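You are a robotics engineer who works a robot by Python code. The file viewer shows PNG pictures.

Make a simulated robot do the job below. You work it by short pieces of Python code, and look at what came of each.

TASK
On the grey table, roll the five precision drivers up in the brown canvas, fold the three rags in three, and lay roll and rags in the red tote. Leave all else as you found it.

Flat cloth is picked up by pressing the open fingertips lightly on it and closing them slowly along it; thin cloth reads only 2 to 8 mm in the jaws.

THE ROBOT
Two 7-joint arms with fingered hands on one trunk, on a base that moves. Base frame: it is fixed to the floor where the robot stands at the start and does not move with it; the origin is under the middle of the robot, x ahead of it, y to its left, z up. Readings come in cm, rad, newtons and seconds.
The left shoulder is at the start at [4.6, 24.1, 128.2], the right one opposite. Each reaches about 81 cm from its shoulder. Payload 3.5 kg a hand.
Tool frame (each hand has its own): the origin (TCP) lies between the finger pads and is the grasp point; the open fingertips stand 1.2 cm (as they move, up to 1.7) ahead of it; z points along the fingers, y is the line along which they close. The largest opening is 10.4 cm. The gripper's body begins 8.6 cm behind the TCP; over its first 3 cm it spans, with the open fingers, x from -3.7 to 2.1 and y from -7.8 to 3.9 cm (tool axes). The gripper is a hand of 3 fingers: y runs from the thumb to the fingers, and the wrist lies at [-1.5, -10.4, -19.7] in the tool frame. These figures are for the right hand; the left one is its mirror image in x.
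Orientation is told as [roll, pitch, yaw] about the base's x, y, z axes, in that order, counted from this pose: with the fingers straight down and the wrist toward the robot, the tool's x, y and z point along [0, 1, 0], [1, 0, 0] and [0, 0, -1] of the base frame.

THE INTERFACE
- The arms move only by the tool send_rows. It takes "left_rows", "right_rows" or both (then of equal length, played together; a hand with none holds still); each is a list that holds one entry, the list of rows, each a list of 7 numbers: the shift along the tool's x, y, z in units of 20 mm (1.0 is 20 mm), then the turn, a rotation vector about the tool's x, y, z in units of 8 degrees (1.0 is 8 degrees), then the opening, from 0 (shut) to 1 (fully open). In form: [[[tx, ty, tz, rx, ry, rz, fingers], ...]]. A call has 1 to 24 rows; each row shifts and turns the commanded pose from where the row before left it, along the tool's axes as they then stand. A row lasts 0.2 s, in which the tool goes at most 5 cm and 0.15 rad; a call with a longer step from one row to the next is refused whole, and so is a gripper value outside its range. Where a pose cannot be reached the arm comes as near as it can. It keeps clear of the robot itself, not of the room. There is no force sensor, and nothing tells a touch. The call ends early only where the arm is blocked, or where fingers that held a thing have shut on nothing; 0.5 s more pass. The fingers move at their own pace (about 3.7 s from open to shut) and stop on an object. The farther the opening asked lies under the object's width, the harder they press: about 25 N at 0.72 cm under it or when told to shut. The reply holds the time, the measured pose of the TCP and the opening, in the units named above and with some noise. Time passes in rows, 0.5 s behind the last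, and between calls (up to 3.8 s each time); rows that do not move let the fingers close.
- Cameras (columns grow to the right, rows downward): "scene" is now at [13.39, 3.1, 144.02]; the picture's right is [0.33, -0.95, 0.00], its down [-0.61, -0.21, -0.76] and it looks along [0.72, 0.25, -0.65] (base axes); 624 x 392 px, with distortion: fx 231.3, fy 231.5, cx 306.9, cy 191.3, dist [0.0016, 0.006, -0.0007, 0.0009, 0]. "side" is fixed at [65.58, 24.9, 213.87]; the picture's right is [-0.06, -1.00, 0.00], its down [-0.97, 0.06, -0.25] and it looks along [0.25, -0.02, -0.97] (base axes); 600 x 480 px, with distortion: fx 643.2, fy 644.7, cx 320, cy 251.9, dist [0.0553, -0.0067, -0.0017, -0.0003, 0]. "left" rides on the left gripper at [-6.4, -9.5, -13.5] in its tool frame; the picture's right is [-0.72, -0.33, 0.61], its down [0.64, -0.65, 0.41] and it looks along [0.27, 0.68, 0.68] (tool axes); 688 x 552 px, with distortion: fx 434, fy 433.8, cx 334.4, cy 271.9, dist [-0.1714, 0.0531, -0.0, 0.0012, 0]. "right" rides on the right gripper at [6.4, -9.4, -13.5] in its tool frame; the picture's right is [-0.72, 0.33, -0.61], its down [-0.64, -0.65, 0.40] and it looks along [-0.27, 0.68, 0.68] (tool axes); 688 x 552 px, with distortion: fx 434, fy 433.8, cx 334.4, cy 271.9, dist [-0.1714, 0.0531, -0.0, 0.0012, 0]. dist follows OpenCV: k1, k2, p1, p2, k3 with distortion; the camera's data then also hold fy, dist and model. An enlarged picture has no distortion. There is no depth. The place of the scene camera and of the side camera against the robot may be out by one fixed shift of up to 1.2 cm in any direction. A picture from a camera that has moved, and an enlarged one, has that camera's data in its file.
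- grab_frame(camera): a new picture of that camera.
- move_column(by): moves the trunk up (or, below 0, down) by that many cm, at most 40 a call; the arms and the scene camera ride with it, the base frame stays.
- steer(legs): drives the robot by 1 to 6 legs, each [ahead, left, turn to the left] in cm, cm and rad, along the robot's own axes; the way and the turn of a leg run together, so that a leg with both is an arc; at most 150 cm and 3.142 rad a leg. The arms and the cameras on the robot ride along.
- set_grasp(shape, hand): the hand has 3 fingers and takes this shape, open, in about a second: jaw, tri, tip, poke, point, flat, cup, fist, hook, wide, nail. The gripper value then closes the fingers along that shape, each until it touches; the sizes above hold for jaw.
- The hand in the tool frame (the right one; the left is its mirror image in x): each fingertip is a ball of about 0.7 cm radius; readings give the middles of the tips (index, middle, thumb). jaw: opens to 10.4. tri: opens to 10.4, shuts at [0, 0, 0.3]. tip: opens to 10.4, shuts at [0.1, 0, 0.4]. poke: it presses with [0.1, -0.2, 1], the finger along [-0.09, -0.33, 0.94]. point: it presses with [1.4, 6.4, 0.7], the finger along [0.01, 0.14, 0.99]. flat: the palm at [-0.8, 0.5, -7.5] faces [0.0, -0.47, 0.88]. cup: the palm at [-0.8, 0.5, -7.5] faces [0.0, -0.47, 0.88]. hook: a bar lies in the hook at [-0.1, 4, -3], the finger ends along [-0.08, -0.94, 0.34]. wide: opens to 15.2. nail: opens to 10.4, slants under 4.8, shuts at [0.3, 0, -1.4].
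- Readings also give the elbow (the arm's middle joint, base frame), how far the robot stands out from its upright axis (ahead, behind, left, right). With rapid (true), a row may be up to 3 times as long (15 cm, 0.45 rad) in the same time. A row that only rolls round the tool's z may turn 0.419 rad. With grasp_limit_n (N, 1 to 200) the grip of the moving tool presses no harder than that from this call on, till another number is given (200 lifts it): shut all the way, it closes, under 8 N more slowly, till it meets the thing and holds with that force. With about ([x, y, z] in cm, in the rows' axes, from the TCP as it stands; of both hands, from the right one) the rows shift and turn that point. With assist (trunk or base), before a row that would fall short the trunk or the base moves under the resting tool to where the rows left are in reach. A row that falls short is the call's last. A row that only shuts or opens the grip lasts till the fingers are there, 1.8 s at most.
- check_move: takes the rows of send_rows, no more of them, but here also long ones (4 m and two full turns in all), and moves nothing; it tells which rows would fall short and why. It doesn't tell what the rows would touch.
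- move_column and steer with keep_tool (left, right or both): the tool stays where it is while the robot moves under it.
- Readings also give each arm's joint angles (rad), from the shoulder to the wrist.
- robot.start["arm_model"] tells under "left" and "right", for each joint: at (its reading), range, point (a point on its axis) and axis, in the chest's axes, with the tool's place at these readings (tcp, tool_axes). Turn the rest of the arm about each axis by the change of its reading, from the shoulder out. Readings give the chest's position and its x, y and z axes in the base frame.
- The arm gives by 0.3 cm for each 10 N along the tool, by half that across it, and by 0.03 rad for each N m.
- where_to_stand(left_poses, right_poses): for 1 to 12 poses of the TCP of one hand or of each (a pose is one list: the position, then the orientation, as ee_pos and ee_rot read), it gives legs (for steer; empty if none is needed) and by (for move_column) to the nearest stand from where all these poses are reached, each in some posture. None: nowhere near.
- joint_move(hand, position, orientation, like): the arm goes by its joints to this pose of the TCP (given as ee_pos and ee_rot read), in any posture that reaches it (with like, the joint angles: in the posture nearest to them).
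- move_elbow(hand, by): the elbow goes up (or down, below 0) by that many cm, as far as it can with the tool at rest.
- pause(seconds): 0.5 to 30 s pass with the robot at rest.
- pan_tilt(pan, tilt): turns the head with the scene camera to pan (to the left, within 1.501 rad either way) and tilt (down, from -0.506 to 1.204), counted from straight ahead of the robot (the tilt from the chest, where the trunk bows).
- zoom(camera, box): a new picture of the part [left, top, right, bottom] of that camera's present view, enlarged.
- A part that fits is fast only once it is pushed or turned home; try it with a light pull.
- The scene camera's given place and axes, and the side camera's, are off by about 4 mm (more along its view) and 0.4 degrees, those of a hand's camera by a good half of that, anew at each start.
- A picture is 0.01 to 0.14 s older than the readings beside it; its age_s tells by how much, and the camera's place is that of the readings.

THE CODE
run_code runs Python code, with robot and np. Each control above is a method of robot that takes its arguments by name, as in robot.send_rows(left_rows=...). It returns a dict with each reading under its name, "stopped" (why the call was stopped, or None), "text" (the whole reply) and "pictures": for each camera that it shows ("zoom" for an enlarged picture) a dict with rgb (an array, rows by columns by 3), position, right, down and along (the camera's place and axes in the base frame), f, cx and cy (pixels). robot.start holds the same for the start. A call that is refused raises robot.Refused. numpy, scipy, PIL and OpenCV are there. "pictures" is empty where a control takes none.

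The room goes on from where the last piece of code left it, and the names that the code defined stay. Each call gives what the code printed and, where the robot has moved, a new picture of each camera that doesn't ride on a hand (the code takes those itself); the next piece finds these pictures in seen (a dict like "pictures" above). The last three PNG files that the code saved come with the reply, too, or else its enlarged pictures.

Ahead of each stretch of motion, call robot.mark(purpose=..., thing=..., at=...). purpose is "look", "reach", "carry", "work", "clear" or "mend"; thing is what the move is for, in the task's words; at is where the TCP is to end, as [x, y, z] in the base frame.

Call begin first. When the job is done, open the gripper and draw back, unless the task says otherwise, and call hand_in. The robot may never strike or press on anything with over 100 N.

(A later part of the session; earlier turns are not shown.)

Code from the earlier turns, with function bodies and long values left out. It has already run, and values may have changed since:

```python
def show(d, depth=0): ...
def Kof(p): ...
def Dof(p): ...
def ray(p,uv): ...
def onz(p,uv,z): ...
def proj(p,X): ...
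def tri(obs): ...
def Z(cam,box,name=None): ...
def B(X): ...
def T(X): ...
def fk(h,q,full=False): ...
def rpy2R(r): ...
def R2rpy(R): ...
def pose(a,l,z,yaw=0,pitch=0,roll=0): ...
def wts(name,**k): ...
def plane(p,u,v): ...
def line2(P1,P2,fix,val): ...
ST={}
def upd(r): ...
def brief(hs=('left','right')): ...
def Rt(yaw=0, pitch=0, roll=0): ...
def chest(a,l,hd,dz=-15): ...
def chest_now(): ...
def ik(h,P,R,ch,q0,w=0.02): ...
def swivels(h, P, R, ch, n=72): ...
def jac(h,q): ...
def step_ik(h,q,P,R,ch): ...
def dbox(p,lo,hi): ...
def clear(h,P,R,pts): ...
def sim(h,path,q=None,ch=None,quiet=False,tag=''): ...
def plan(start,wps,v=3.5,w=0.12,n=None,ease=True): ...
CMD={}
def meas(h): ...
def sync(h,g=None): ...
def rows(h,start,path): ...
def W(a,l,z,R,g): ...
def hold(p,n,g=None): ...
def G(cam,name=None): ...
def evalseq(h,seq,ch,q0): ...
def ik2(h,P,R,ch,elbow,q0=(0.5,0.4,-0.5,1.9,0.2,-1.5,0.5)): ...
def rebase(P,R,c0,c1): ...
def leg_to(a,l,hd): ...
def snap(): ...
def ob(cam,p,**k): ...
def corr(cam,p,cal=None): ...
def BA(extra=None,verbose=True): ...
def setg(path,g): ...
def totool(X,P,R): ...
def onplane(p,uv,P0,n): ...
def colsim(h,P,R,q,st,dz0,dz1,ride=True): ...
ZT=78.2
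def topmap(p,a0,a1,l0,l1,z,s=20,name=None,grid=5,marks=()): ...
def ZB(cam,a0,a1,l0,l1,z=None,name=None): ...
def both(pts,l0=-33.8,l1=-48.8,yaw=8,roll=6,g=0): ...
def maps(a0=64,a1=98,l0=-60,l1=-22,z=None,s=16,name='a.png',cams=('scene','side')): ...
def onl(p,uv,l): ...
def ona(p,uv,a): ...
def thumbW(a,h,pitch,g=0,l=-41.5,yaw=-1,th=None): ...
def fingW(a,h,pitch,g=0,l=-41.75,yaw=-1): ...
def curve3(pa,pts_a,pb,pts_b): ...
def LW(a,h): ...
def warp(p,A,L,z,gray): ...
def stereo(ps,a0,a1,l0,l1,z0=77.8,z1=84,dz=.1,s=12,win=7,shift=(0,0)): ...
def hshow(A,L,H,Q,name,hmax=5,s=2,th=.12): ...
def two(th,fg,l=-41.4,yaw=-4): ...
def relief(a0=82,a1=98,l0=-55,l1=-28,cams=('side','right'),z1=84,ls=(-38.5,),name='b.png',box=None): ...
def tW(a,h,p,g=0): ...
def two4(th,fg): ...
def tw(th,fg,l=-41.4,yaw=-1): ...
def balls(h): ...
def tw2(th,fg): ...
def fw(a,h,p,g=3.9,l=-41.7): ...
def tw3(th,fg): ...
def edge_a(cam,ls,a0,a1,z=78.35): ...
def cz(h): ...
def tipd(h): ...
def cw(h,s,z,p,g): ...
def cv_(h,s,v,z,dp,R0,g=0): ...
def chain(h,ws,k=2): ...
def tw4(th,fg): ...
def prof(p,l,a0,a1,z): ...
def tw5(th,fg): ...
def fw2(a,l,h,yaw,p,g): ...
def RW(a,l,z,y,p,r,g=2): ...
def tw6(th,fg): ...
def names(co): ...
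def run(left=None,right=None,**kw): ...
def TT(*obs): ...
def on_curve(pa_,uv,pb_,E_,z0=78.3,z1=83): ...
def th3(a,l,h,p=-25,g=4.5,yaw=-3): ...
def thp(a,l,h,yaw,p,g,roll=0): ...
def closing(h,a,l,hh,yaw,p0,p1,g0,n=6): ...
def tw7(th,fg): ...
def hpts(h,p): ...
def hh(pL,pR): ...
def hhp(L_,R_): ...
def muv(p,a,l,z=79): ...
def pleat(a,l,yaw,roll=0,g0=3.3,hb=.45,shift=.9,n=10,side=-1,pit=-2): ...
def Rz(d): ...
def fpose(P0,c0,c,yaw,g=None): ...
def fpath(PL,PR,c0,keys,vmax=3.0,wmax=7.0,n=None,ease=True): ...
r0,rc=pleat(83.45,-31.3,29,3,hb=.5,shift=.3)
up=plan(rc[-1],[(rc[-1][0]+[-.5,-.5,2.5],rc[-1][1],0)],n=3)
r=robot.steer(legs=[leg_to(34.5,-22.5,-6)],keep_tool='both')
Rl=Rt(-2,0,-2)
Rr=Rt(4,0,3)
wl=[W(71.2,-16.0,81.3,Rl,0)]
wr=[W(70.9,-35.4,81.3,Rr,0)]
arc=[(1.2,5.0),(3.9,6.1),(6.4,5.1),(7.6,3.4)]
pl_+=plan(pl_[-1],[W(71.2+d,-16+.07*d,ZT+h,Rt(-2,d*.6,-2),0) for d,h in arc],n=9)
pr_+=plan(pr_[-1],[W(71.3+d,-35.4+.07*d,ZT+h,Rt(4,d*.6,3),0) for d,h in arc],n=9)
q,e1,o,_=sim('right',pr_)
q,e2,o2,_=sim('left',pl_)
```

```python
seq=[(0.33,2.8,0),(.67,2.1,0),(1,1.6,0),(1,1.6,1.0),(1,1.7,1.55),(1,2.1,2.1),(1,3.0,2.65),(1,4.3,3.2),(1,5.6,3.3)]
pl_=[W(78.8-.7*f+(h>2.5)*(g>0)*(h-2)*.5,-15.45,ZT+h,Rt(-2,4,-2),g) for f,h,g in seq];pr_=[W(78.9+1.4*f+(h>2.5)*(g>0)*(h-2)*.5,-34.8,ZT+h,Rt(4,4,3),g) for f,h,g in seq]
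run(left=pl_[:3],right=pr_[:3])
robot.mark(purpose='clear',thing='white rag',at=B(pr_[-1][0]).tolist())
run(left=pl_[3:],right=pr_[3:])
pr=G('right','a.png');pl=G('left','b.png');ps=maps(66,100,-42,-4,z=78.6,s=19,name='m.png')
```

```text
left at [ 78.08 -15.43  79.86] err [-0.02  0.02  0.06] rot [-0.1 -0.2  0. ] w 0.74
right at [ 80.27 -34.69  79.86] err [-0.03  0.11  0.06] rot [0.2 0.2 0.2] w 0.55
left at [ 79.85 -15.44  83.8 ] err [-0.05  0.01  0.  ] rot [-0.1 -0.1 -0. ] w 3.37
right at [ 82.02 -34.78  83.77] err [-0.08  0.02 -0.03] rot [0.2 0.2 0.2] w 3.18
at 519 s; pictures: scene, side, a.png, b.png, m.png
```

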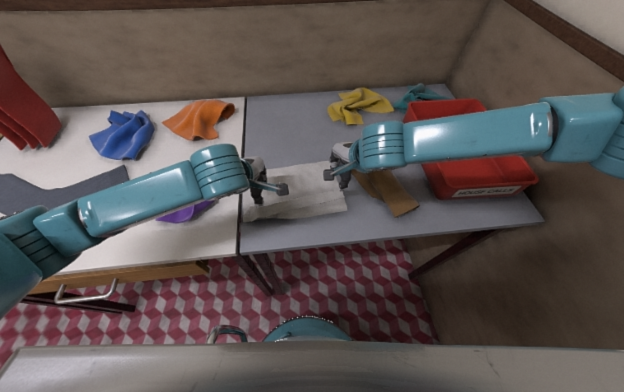

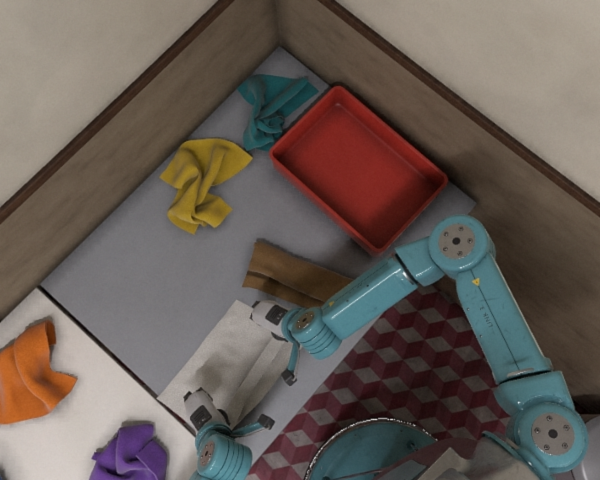

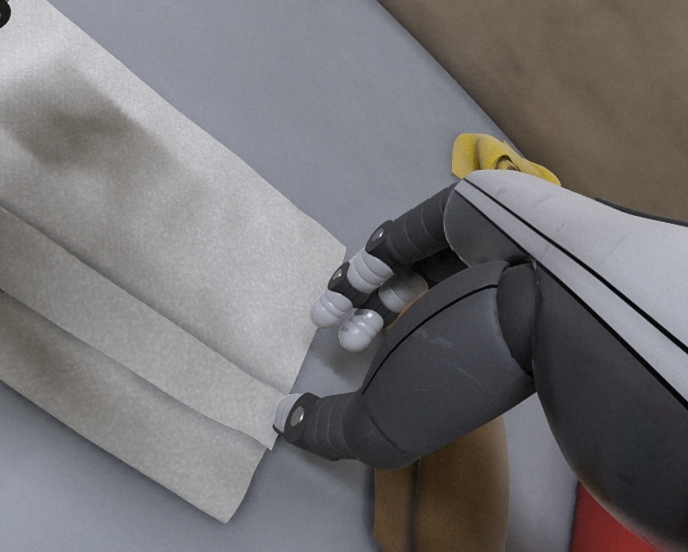

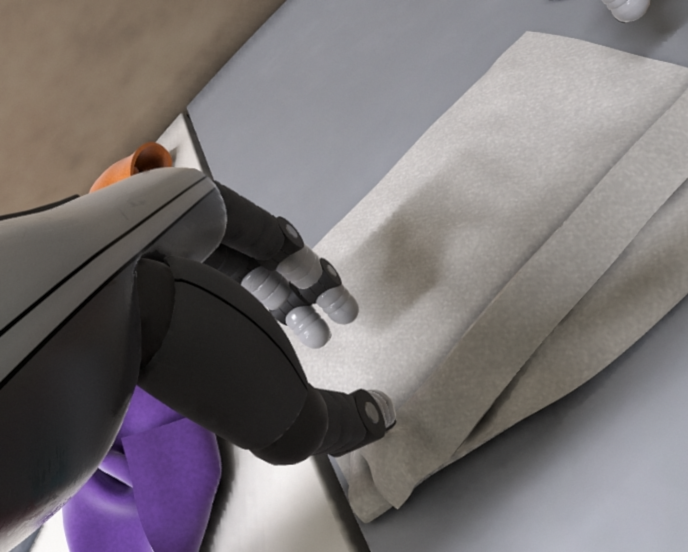

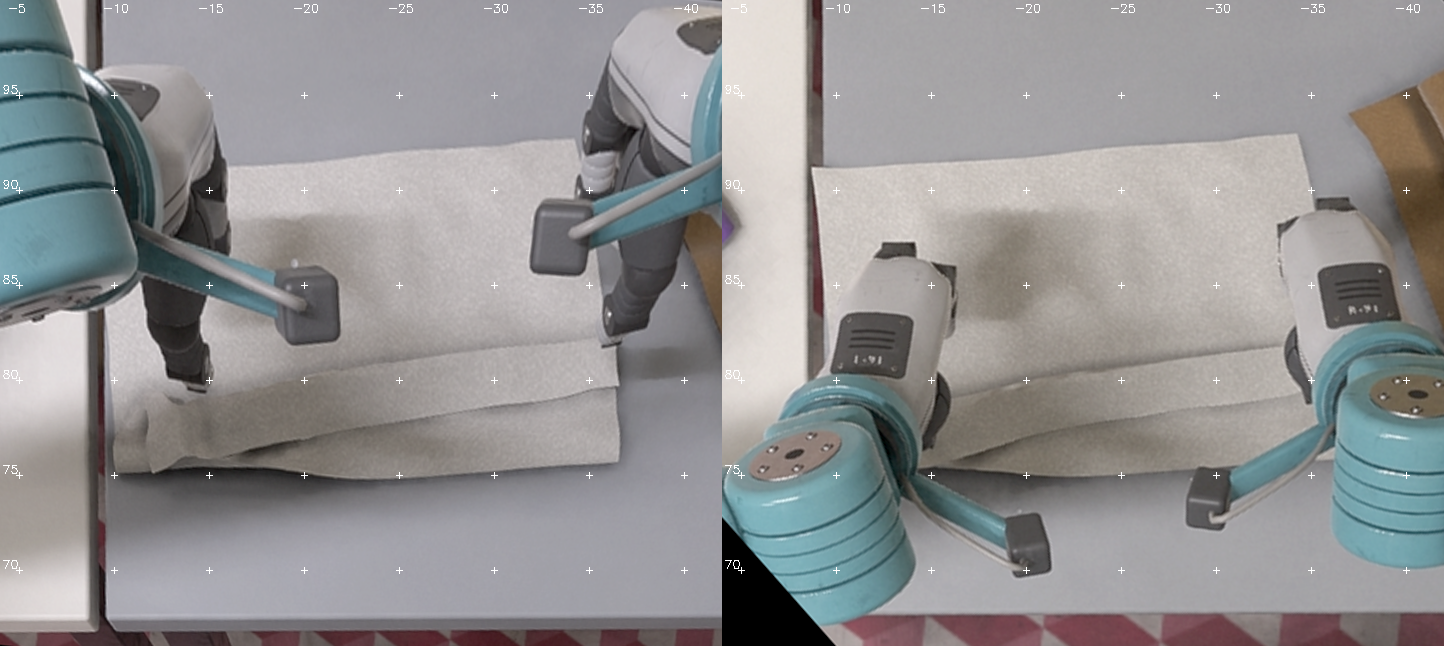

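```python
zr=Z('right',[0,190,340,540],'a.png');zl=Z('left',[320,160,688,540],'b.png')
sc,sd=ps
Er=np.array([(0,288),(50,325),(100,358),(150,385),(200,412),(245,432),(272,449)],float)
El=np.array([(400,510),(415,488),(455,452),(490,405),(520,362),(560,315),(600,275),(650,218),(688,180)],float)
for a,l in [(75.2,-12),(75.9,-15),(76.8,-20),(77.8,-24),(78.3,-28),(78.8,-32),(79.7,-36)]:
    uv=muv(sc,a,l,78.6);print(on_curve(sc,uv,pr,Er,78.2,82),on_curve(sc,uv,pl,El,78.2,82))
```

```text
(np.float64(476.2), array([ 75.4 , -11.92,   0.  ])) (np.float64(7.9), array([ 74.81, -12.16,   1.17]))
(np.float64(250.7), array([ 76.11, -14.94,   0.  ])) (np.float64(0.0), array([ 74.96, -15.28,   2.22]))
(np.float64(77.9), array([ 77.01, -19.98,   0.  ])) (np.float64(0.0), array([ 76.97, -19.98,   0.09]))
(np.float64(0.1), array([ 77.23, -23.98,   1.44])) (np.float64(0.1), array([ 77.41, -23.99,   1.11]))
(np.float64(0.1), array([ 77.57, -27.88,   1.71])) (np.float64(0.0), array([ 77.99, -27.95,   0.96]))
(np.float64(0.1), array([ 78.53, -31.92,   0.87])) (np.float64(15.0), array([ 79.03, -32.07,   0.  ]))
(np.float64(0.1), array([ 79.19, -35.79,   1.26])) (np.float64(103.1), array([ 79.94, -36.1 ,   0.  ]))
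at 519 s; pictures: a.png, b.png
```

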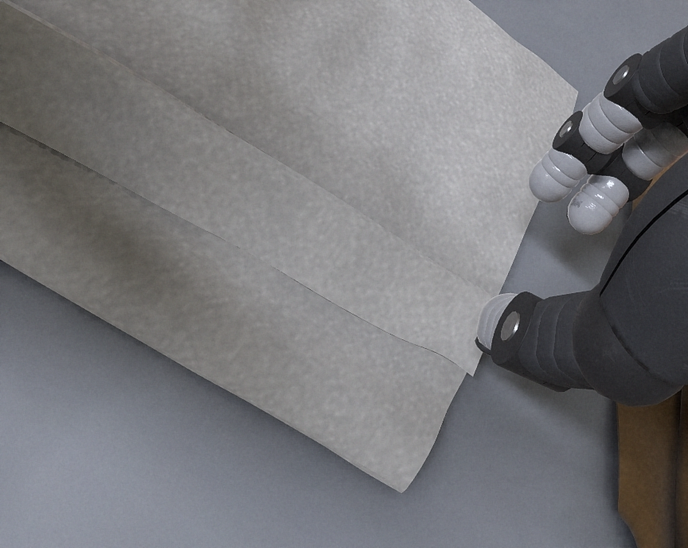

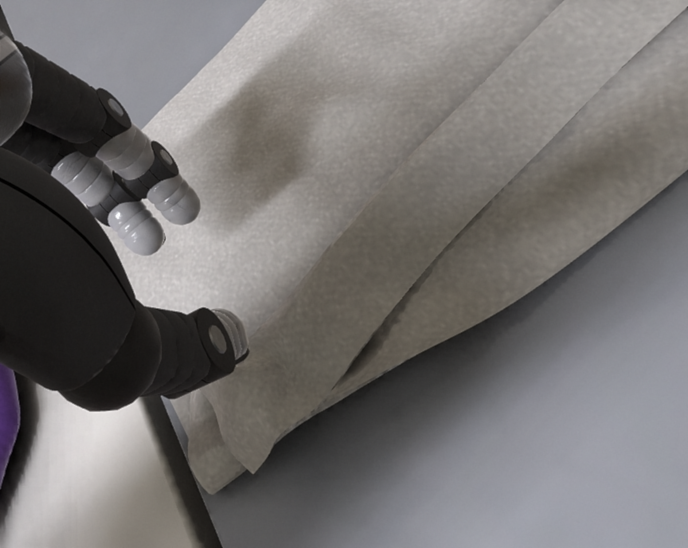

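```python
def stroke(a,l,yaw,roll,g0,g1,hth=.75,hf=.88,n=None):
    n=n or int(np.ceil(abs(g1-g0)/.55));out=[]
    for i in range(n+1):
        g=g0+(g1-g0)*i/n;D=g+1.42
        pit=-np.degrees(np.arctan2(hf-hth+.1,D))
        R=Rt(yaw,pit,roll);out.append((np.array([a,l,ZT+hth])-R@np.array([0,-g/2-.74,.3]),R,g))
    return out
sr=stroke(76.5,-33.6,7,3.5,1.75,7.2,n=10);sl=stroke(75.5,-19.2,-6,-3.5,1.25,6.7,n=10)
pr_=plan(CMD['right'],[(sr[0][0]+[.3,0,2],sr[0][1],1.9),sr[0]],n=6)+sr[1:]
pl_=plan(CMD['left'],[(sl[0][0]+[.3,0,2.2],sl[0][1],1.4),sl[0]],n=6)+sl[1:]
pr_+=plan(pr_[-1],[(pr_[-1][0]+[.3,0,3],pr_[-1][1],6.2)],n=3);pl_+=plan(pl_[-1],[(pl_[-1][0]+[.3,0,3],pl_[-1][1],5.7)],n=3)
q,e1,o,_=sim('right',pr_);q,e2,o2,_=sim('left',pl_);print(hhp(pl_,pr_))
robot.mark(purpose='mend',thing='hem of the white rag',at=B(sr[-1][0]).tolist())
if e1<.3 and e2<.3 and hhp(pl_,pr_)[0]>.3:
    run(left=pl_,right=pr_,grasp_limit_n=8)
pr=G('right','a.png');pl=G('left','b.png');ps=maps(66,100,-42,-4,z=78.6,s=19,name='m.png')
```

```text
right 19 rows err 0.02 lim 0.48(j4) {'wall': 15.6, 'back': 47.0, 'table': 11.8, 'tote': 18.6} q [ 1.49  0.51 -1.92  1.93  0.48 -1.08  1.61] el [ 64. -62. 112.]
 left 19 rows err 0.02 lim 0.37(j4) {'wall': 58.5, 'back': 49.1, 'table': 11.7, 'tote': 35.0} q [ 0.85  0.52 -1.25  2.05  0.21 -1.51  1.33] el [64. 12. 99.]
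(0.4, 8, 8)
left at [ 79.82 -19.59  82.37] err [-0.04  0.02  0.  ] rot [-0.1 -0.3  0.2] w 5.66
right at [ 81.06 -33.04  82.44] err [-0.04  0.05  0.07] rot [ 0.3 -0.   0. ] w 6.18
at 524 s; pictures: scene, side, a.png, b.png, m.png
```

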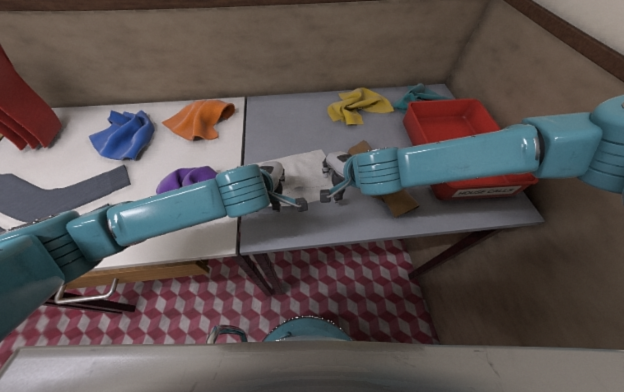

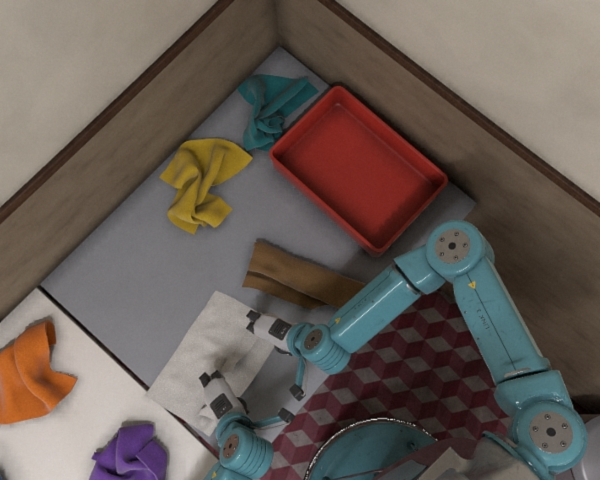

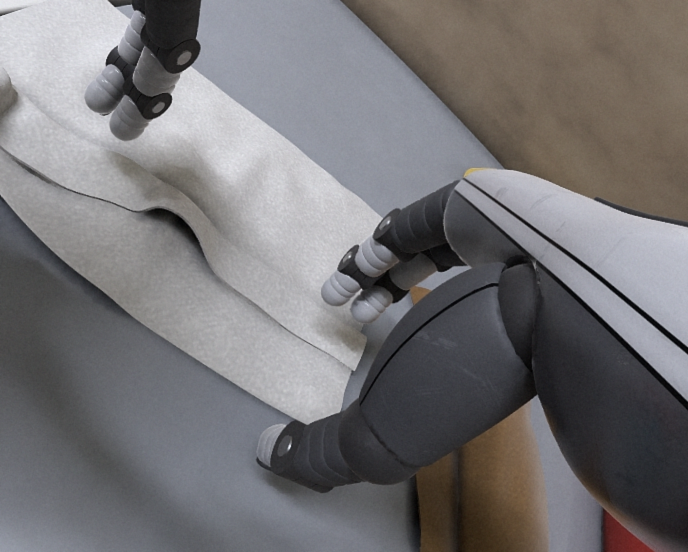

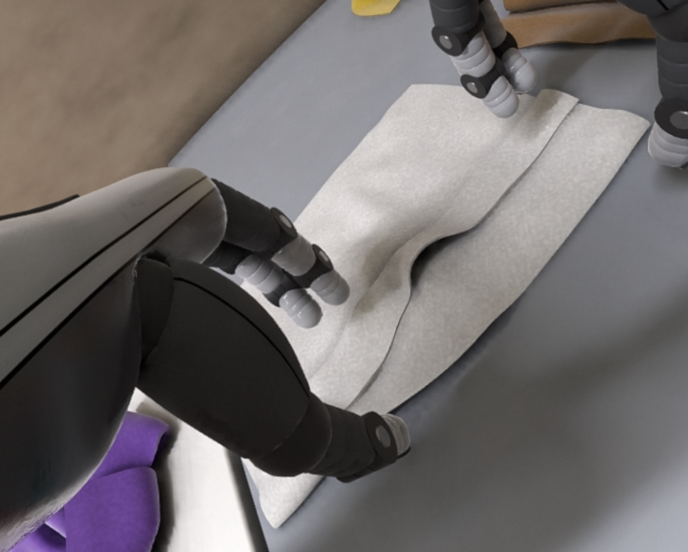

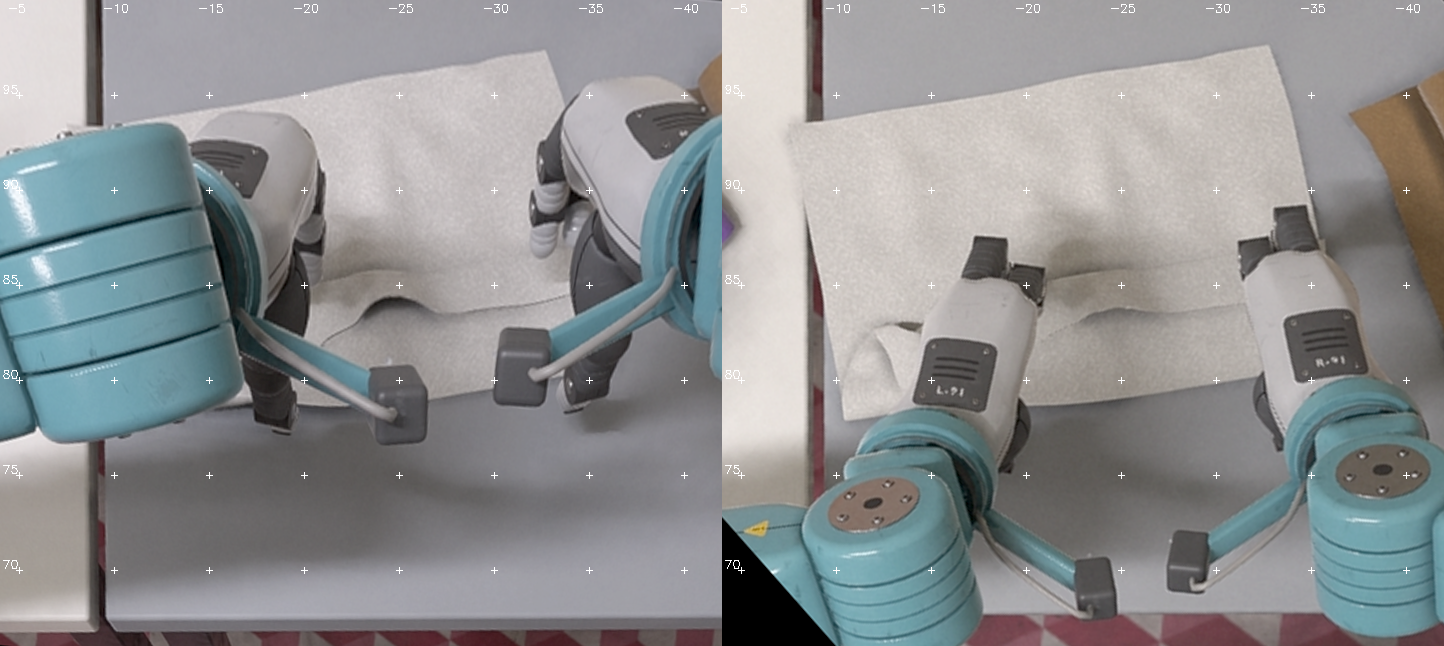

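```python
zr=Z('right',[130,150,400,420],'a.png');zl=Z('left',[380,60,688,330],'b.png')
for uv in [(366,338),(355,371),(320,312),(240,262),(205,215)]: print('r',uv,T(onz(pr,uv,ZT+.5)).round(1))
for uv in [(412,84),(545,89),(578,99),(500,135),(648,122)]: print('l',uv,T(onz(pl,uv,ZT+.5)).round(1))
zs=ZB('side',76,100,-38,-6,name='c.png')
```

```text
r (366, 338) [ 87.1 -36.   78.7]
r (355, 371) [ 84.8 -36.3  78.7]
r (320, 312) [ 86.2 -32.9  78.7]
r (240, 262) [ 84.9 -27.9  78.7]
r (205, 215) [ 85.6 -24.9  78.7]
l (412, 84) [ 96.8 -32.8  78.7]
l (545, 89) [ 87.  -36.1  78.7]
l (578, 99) [ 84.8 -36.3  78.7]
l (500, 135) [ 86.8 -32.4  78.7]
l (648, 122) [ 80.8 -36.5  78.7]
at 524 s; pictures: a.png, b.png, c.png
```

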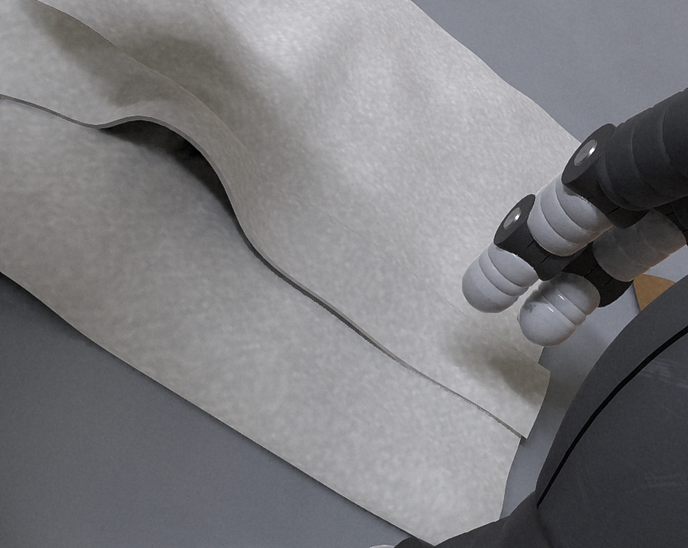

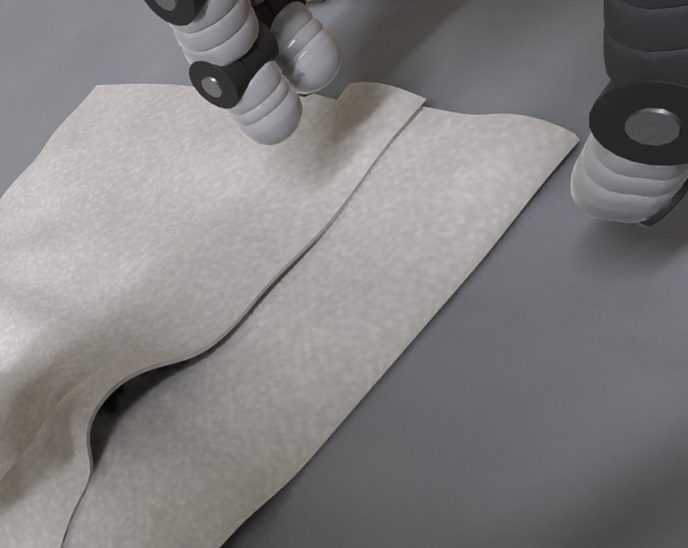

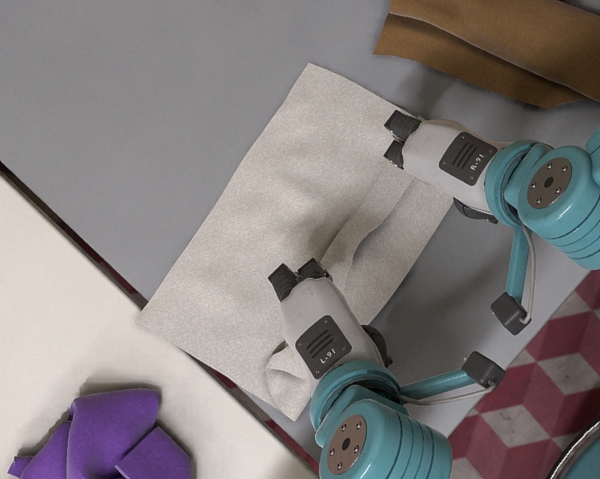

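```python
def ridge(a,l,yaw,roll=0,g0=2.2,hb=.5,n=7,pit=-2):
    R=Rt(yaw,pit,roll);P=np.array([a,l,ZT+hb+.35])
    return (P,R,g0),[(P,R,g0*(1-(i+1)/n)) for i in range(n)]
r0,rc=ridge(88.95,-31.3,11,3,g0=2.1);l0,lc=ridge(85.85,-12.2,9,-2.5,g0=2.1)
pr_=plan(CMD['right'],[(r0[0]+[-2,-.4,4],r0[1],3.2),(r0[0]+[0,0,2],r0[1],2.1),r0],n=10)+[r0]+rc+[rc[-1]]
pl_=plan(CMD['left'],[(l0[0]+[-1.5,-2,4.2],l0[1],3.0),(l0[0]+[0,0,2.2],l0[1],2.1),l0],n=10)+[l0]+lc+[lc[-1]]
pr_=[(p,R,max(g,6.2-.55*(i+1))) for i,(p,R,g) in enumerate(pr_[:10])]+pr_[10:];pl_=[(p,R,max(g,5.7-.55*(i+1))) for i,(p,R,g) in enumerate(pl_[:10])]+pl_[10:]
q,e1,o,_=sim('right',pr_);q,e2,o2,_=sim('left',pl_);print(hhp(pl_,pr_))
robot.mark(purpose='reach',thing='white rag',at=B(r0[0]).tolist())
run(left=pl_,right=pr_,grasp_limit_n=8);print(balls('left'),balls('right'),tipd('left'),tipd('right'))
robot.mark(purpose='work',thing='white rag',at=B([76,-33,98]).tolist())
ur=plan(CMD['right'],[(CMD['right'][0]+[-.5,-.3,3.5],CMD['right'][1],0)],n=3);ul=plan(CMD['left'],[(CMD['left'][0]+[-.2,-.3,3.5],CMD['left'][1],0)],n=3)
run(left=ul,right=ur);print(tipd('left'),tipd('right'))
pr=G('right','a.png');pl=G('left','b.png')
```

```text
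right 19 rows err 0.02 lim 0.60(j4) {'wall': 16.8, 'back': 40.1, 'table': 11.8, 'tote': 18.9} q [ 1.46  0.34 -1.92  1.5   0.6  -0.81  1.41] el [ 66. -57. 111.]
 left 19 rows err 0.02 lim 0.38(j6) {'wall': 58.6, 'back': 44.0, 'table': 11.8, 'tote': 35.7} q [ 0.81  0.6  -1.17  1.87  0.18 -1.44  1.42] el [63. 14. 99.]
(0.3, 8, 8)
left at [ 85.76 -12.21  79.11] err [-0.09 -0.01  0.06] rot [-0.   0.1 -0.2] w 0.89
right at [ 88.92 -31.26  79.13] err [-0.03  0.04  0.08] rot [ 0.1 -0.1 -0. ] w 1.04
[[86.61, -12.78, 0.76], [86.49, -10.99, 0.62], [85.34, -12.35, 0.85]] [[89.48, -30.54, 0.84], [90.15, -32.19, 0.58], [88.4, -31.29, 0.94]] [1.34 1.79] [1.31 2.  ]
STOPPED stopped in row 3 (right hand): the held thing left the tool; the commanded pose is now the measured one
clock: 529.8
left_ee_pos: [69.37, 51.7, 82.55]
left_ee_rot: [-0.044, -0.033, 0.939]
left_grip_width: 0.0
left_shape: jaw
left_fingertips: [[-0.6, 0.52, 0.32], [1.06, 0.27, 0.3], [0.01, -0.54, 0.33]]
left_joint angles: [0.864, 0.609, -1.147, 1.95, 0.243, -1.529, 1.396]
left_elbow: [35.1, 54.8, 100.3]
right_ee_pos: [84.76, 40.18, 82.58]
right_ee_rot: [0.056, -0.037, 0.977]
right_grip_width: 0.0
right_shape: jaw
right_fingertips: [[0.58, 0.58, 0.51], [-1.1, 0.39, 0.44], [-0.03, -0.69, 0.3]]
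right_joint angles: [1.527, 0.387, -1.908, 1.613, 0.648, -0.866, 1.405]
right_elbow: [88.0, 4.9, 113.0]
left joints allow a turn about the tool's z of: [4.014, -0.698]
right joints allow a turn about the tool's z of: [1.92, -0.524]
trunk travel left (down, up): [-28.8, 46.6]
robot x, y, heading: [39.97, 8.79, 0.679]
stands out: [60.0, 24.0, 46.0, 40.0]
chest position: [43.79, 11.59, 119.41]
chest axes: [[0.772, 0.6207, -0.1371], [-0.6266, 0.7794, 0.0], [0.1069, 0.0859, 0.9906]]
head pan, tilt: [0.0, 1.0]
stopped in row 3 (right hand): the held thing left the tool; the commanded pose is now the measured one
[1.22 1.33] [1.42 1.53]
at 530 s; pictures: scene, side, a.png, b.png
```

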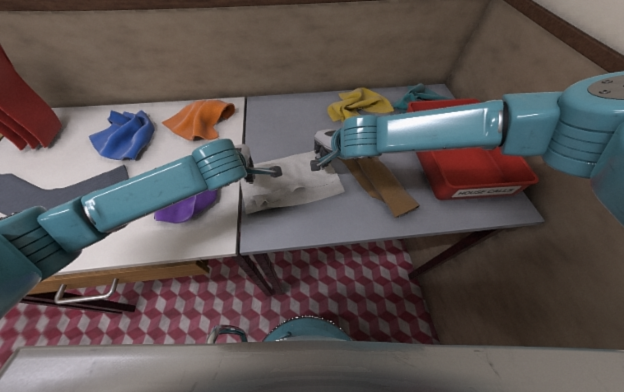

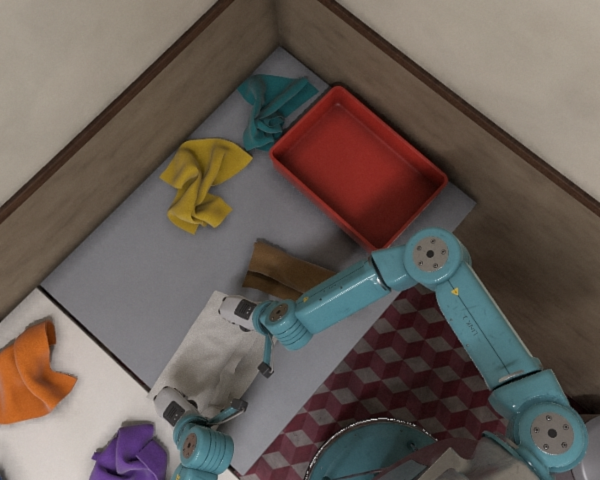

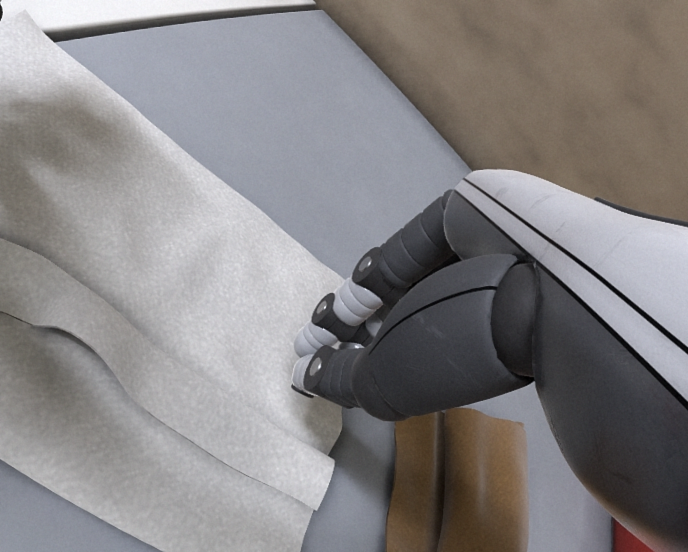

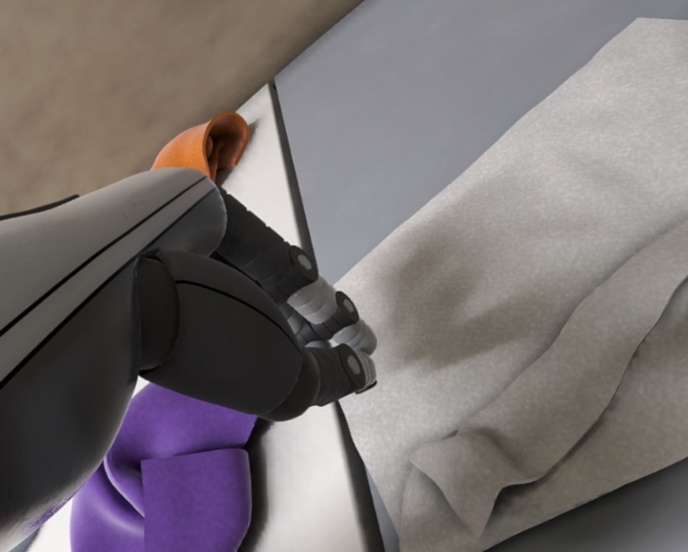

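```python
sync('left',0);sync('right',0)
print(T(onz(pl,(638,18),ZT+.15)).round(2),T(onz(pr,(25,12),ZT+.15)).round(2))
for uv in [(334,458),(318,511),(270,425),(220,385)]: print('r',uv,T(onz(pr,uv,ZT+.4)).round(1))
for uv in [(411,459),(460,430),(500,400),(484,540)]: print('l',uv,T(onz(pl,uv,ZT+1)).round(1))
ps=maps(72,102,-42,-4,z=78.4,s=19,name='m.png')
```

```text
[ 97.52 -32.95  78.35] [93.02 -7.12 78.35]
r (334, 458) [ 87.8 -36.1  78.6]
r (318, 511) [ 85.3 -36.7  78.6]
r (270, 425) [ 86.8 -32.6  78.6]
r (220, 385) [ 86.4 -29.7  78.6]
l (411, 459) [ 81.7 -12.4  79.2]
l (460, 430) [ 82.  -14.8  79.2]
l (500, 400) [ 82.4 -16.7  79.2]
l (484, 540) [ 78.  -14.2  79.2]
at 530 s; pictures: m.png
```

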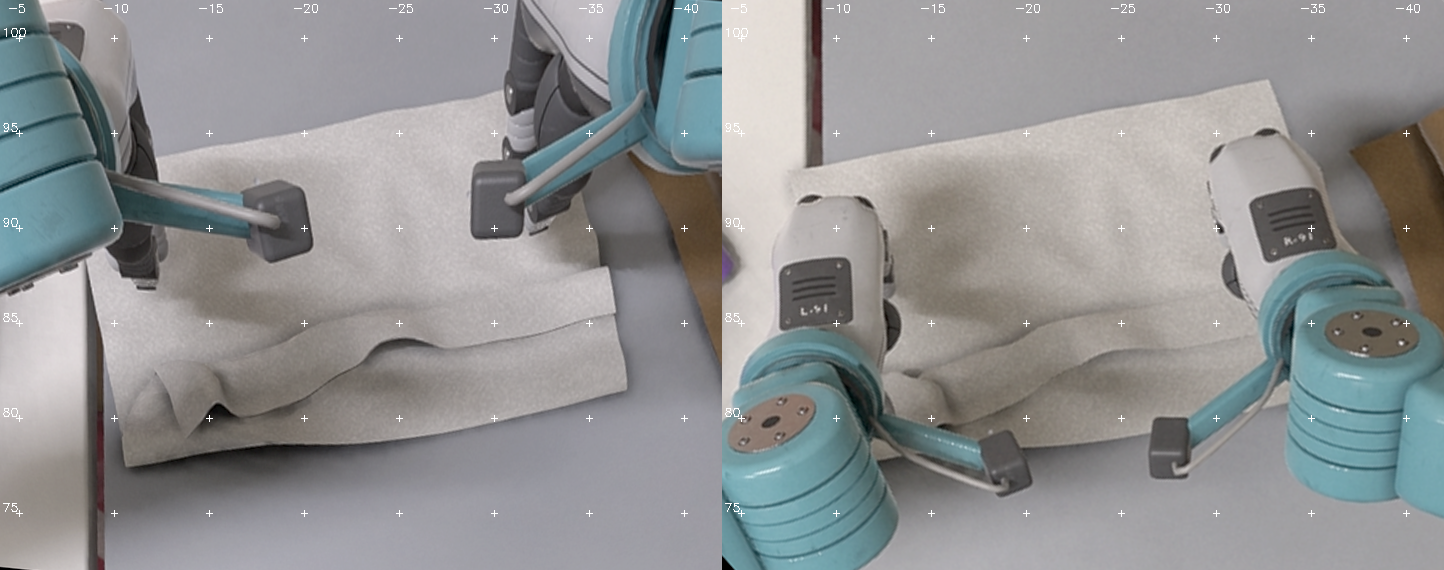

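```python
r0,rc=ridge(89.35,-31.3,10.5,2.5,g0=3.2,n=10,pit=-2.5);l0,lc=ridge(85.75,-12.3,10,-2.5,g0=3.3,n=10,pit=-2.5)
def opening(path,g_start):
    out=[];g=g_start
    for p,R,gt in path:
        g=g+np.clip(gt-g,-.55,.55);out.append((p,R,g))
    return out
pr_=opening(plan(CMD['right'],[(r0[0]+[0,0,2.2],r0[1],3.2)],n=4),0);pr_=[(p,R,g) for (p,R,_),g in zip(pr_,(1.0,1.55,2.1,2.65))]
pl_=plan(CMD['left'],[(l0[0]+[0,0,2.2],l0[1],3.2)],n=4);pl_=[(p,R,g) for (p,R,_),g in zip(pl_,(1.1,1.65,2.2,2.75))]
pr_+=[(r0[0]+[0,0,z],r0[1],3.2) for z in (1.5,.7,.15,0)]+rc+[rc[-1]]
pl_+=[(l0[0]+[0,0,z],l0[1],3.3) for z in (1.5,.7,.15,0)]+lc+[lc[-1]]
robot.mark(purpose='mend',thing='white rag',at=B(r0[0]).tolist())
run(left=pl_,right=pr_,grasp_limit_n=8);print(balls('left'),balls('right'),tipd('left'),tipd('right'))
robot.mark(purpose='work',thing='white rag',at=B([76,-33,98]).tolist())
ur=plan(CMD['right'],[(CMD['right'][0]+[-.5,-.3,3.5],CMD['right'][1],0)],n=4);ul=plan(CMD['left'],[(CMD['left'][0]+[-.2,-.3,3.5],CMD['left'][1],0)],n=4)
run(left=ul,right=ur);print(tipd('left'),tipd('right'))
pr=G('right','a.png');pl=G('left','b.png')
```

```text
left at [ 85.74 -12.37  79.16] err [-0.01 -0.07  0.11] rot [-0.1  0.1  0.1] w 0.52
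right at [ 89.35 -31.28  79.17] err [0.   0.02 0.12] rot [0.  0.1 0. ] w 0.81
[[86.7, -12.85, 0.63], [86.29, -11.23, 0.64], [85.12, -12.6, 0.83]] [[89.85, -30.53, 0.77], [90.31, -32.15, 0.63], [89.02, -31.27, 0.84]] [1.61 1.81] [1.12 1.58]
STOPPED stopped in row 4 (right hand): the held thing left the tool; the commanded pose is now the measured one
clock: 537.1
left_ee_pos: [69.42, 51.58, 82.53]
left_ee_rot: [-0.045, -0.04, 0.962]
left_grip_width: 0.55
left_shape: jaw
left_fingertips: [[-0.53, 0.69, 0.23], [1.1, 0.67, 0.27], [0.0, -0.54, 0.09]]
left_joint angles: [0.846, 0.592, -1.133, 1.95, 0.216, -1.553, 1.407]
left_elbow: [35.2, 54.4, 99.8]
right_ee_pos: [85.13, 40.45, 82.5]
right_ee_rot: [0.044, -0.042, 0.969]
right_grip_width: 0.0
right_shape: jaw
right_fingertips: [[0.62, 0.52, 0.36], [-1.1, 0.46, 0.47], [-0.04, -0.55, 0.3]]
right_joint angles: [1.525, 0.375, -1.909, 1.595, 0.642, -0.874, 1.408]
right_elbow: [87.9, 5.2, 112.9]
left joints allow a turn about the tool's z of: [4.014, -0.698]
right joints allow a turn about the tool's z of: [1.92, -0.524]
trunk travel left (down, up): [-28.8, 46.6]
robot x, y, heading: [39.97, 8.79, 0.679]
stands out: [60.0, 24.0, 46.0, 40.0]
chest position: [43.79, 11.6, 119.38]
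chest axes: [[0.772, 0.6206, -0.1374], [-0.6266, 0.7794, 0.0], [0.107, 0.0861, 0.9905]]
head pan, tilt: [0.0, 1.0]
stopped in row 4 (right hand): the held thing left the tool; the commanded pose is now the measured one
[1.35 1.65] [1.26 1.47]
at 538 s; pictures: scene, side, a.png, b.png
```

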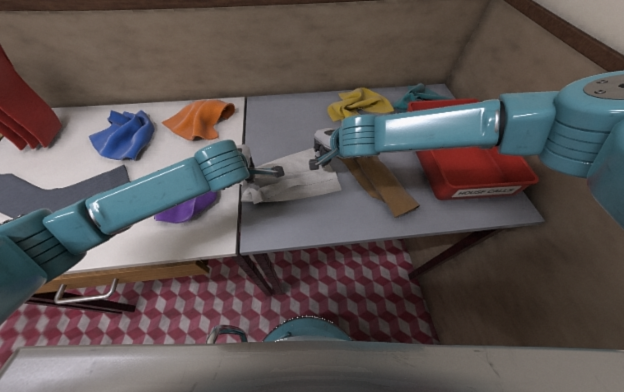

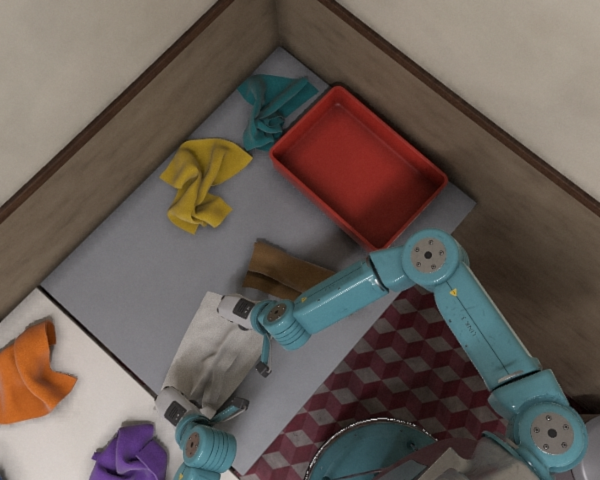

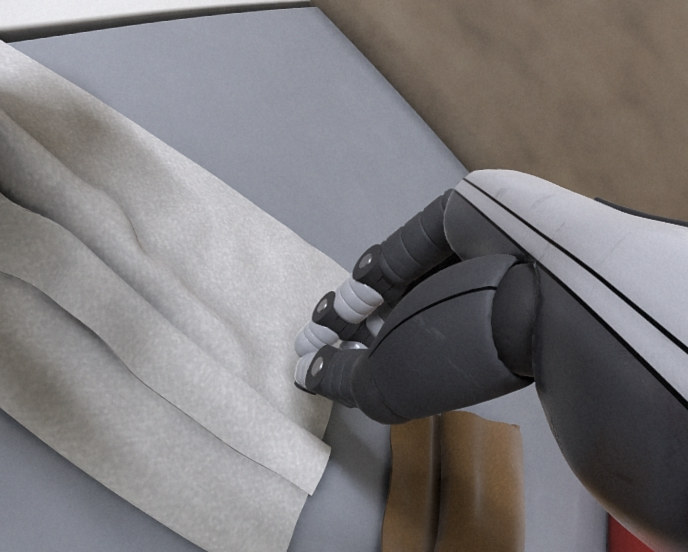

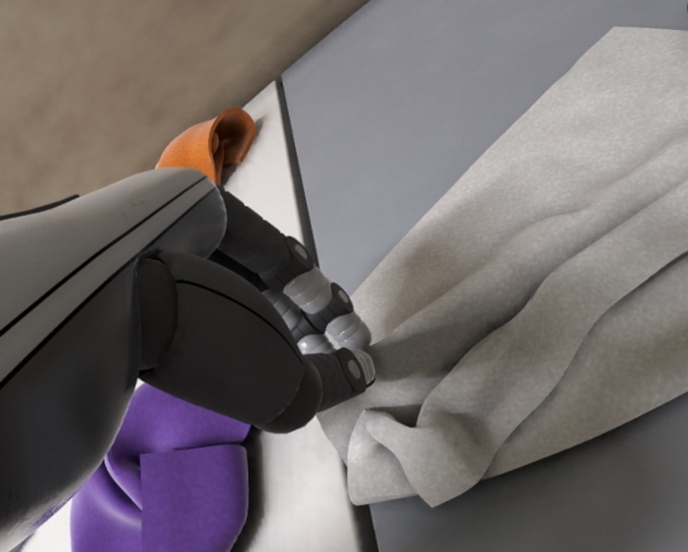

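```python
sync('left',0);sync('right',0)
c=T(onz(pl,(613,27),ZT+.15));e=T(onz(pl,(520,118),ZT+.15));print(c.round(2),e.round(2))
for uv in [(330,447),(312,495),(270,405),(220,365)]: print('r',uv,T(onz(pr,uv,ZT+.4)).round(1))
ps=maps(72,102,-42,-4,z=78.4,s=19,name='m.png')
```

```text
[ 98.63 -31.73  78.35] [ 96.43 -24.39  78.35]
r (330, 447) [ 88.5 -35.7  78.6]
r (312, 495) [ 86.1 -36.1  78.6]
r (270, 405) [ 87.9 -32.1  78.6]
r (220, 365) [ 87.6 -29.2  78.6]
at 538 s; pictures: m.png
```

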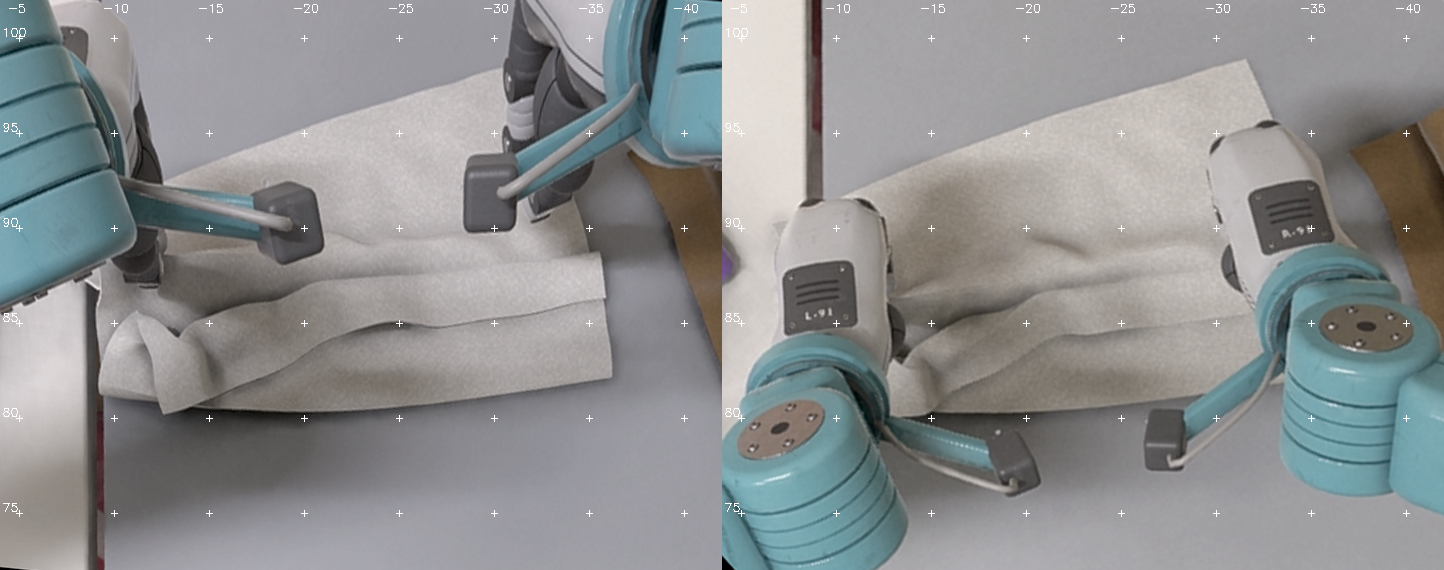

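```python
def gather(a,l,yaw,roll=0,g0=3.4,hth=.42,n=10,tmove=.5,p0=-3,p1=-10):
    """thumb ball starts at (a,l), moves tmove toward the fingers while they close on it"""
    u=np.array([np.cos(np.radians(yaw)),np.sin(np.radians(yaw))]);out=[]
    for i in range(n+1):
        f=i/n;out.append(thp(a+u[0]*tmove*f,l+u[1]*tmove*f,hth,yaw,p0+(p1-p0)*f*f,g0*(1-f),roll))
    return out
gr=gather(88.4,-31.8,15,2.5)
pr_=plan(CMD['right'],[(gr[0][0]+[0,0,2.2],gr[0][1],3.2)],n=4);pr_=[(p,R,g) for (p,R,_),g in zip(pr_,(1.1,1.65,2.2,2.75))]
pr_+=[(gr[0][0]+[0,0,z],gr[0][1],g) for z,g in ((1.5,3.3),(.7,3.4),(.15,3.4))]+gr+[gr[-1]]
robot.mark(purpose='mend',thing='white rag',at=B(gr[-1][0]).tolist())
run(right=pr_,grasp_limit_n=8);print(balls('right'),tipd('left'),tipd('right'))
robot.mark(purpose='work',thing='white rag',at=B([76,-33,98]).tolist())
ur=plan(CMD['right'],[(CMD['right'][0]+[-.5,.3,3.3],CMD['right'][1],0)],n=4)
run(right=ur);print(tipd('left'),tipd('right'))
pr=G('right','a.png');pl=G('left','b.png')
```

```text
right at [ 89.63 -31.42  79.45] err [0.08 0.08 0.37] rot [ 0.2 -0.   0. ] w 0.0
[[89.96, -30.63, 0.84], [90.21, -32.38, 0.76], [89.1, -31.57, 0.75]] [1.35 1.65] [1.27 1.38]
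right at [ 89.06 -31.26  82.33] err [ 0.01 -0.06 -0.05] rot [ 0.1 -0.  -0.1] w 0.0
[1.35 1.65] [1.1  1.35]
at 544 s; pictures: scene, side, a.png, b.png
```

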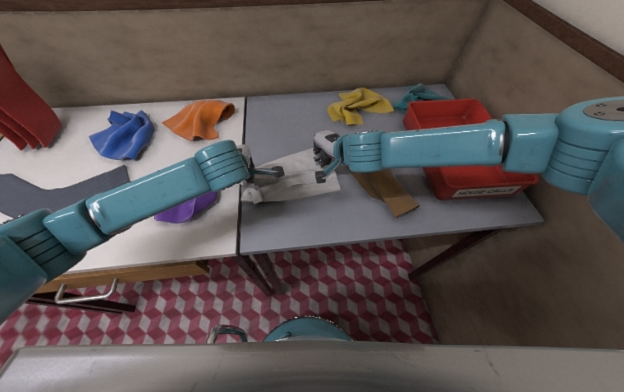

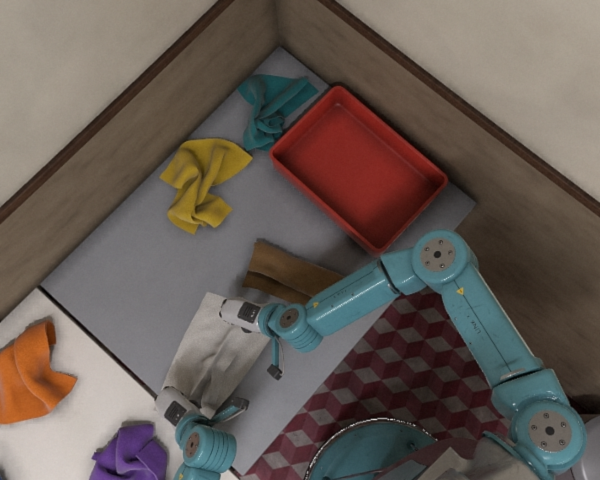

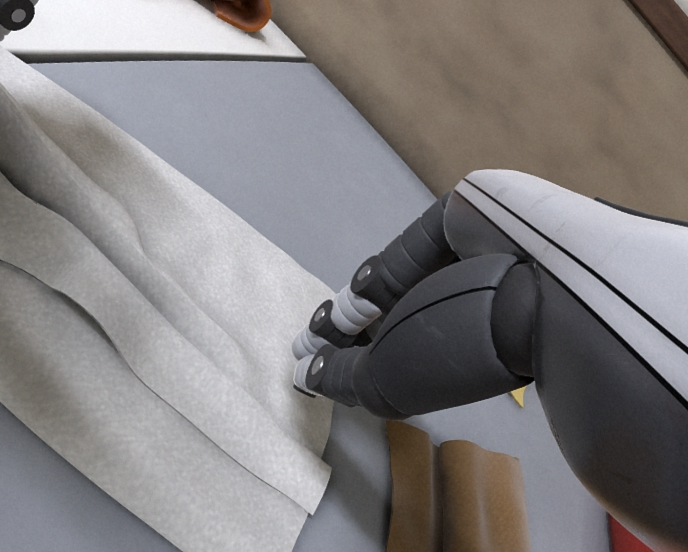

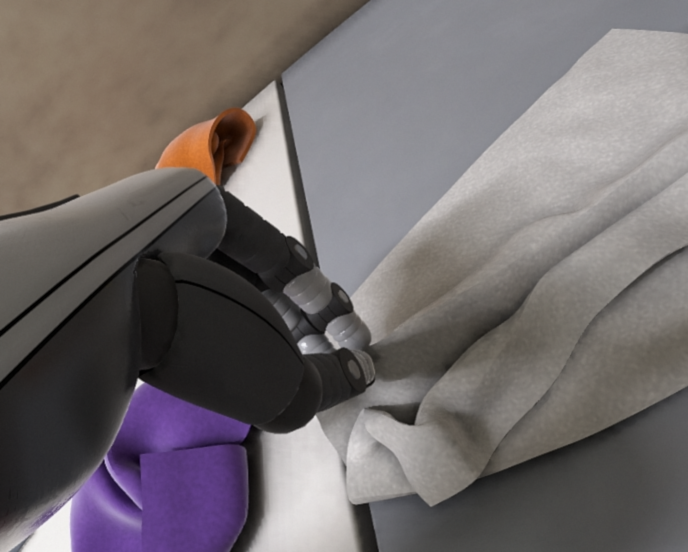

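```python
r0,rc=ridge(90.95,-31.1,15,2.5,g0=3.5,n=10,pit=0.5,hb=.45)
pr_=plan(CMD['right'],[(r0[0]+[0,0,2.2],r0[1],3.2)],n=4);pr_=[(p,R,g) for (p,R,_),g in zip(pr_,(1.1,1.65,2.2,2.75))]
pr_+=[(r0[0]+[0,0,z],r0[1],g) for z,g in ((1.5,3.3),(.7,3.5),(.15,3.5),(0,3.5))]
robot.mark(purpose='mend',thing='white rag',at=B(r0[0]).tolist())
run(right=pr_,grasp_limit_n=8);print(balls('right'),ST['right_fingertips'])
pr=G('right','a.png')
```

```text
right at [ 91.   -31.08  79.27] err [0.05 0.02 0.27] rot [-0.1 -0.4  0.1] w 3.51
[[93.24, -29.76, 0.69], [93.59, -31.52, 0.63], [88.53, -31.7, 0.87]] [[0.67, 2.51, 0.4], [-1.12, 2.39, 0.39], [0.03, -2.55, 0.21]]
at 546 s; pictures: scene, side, a.png
```

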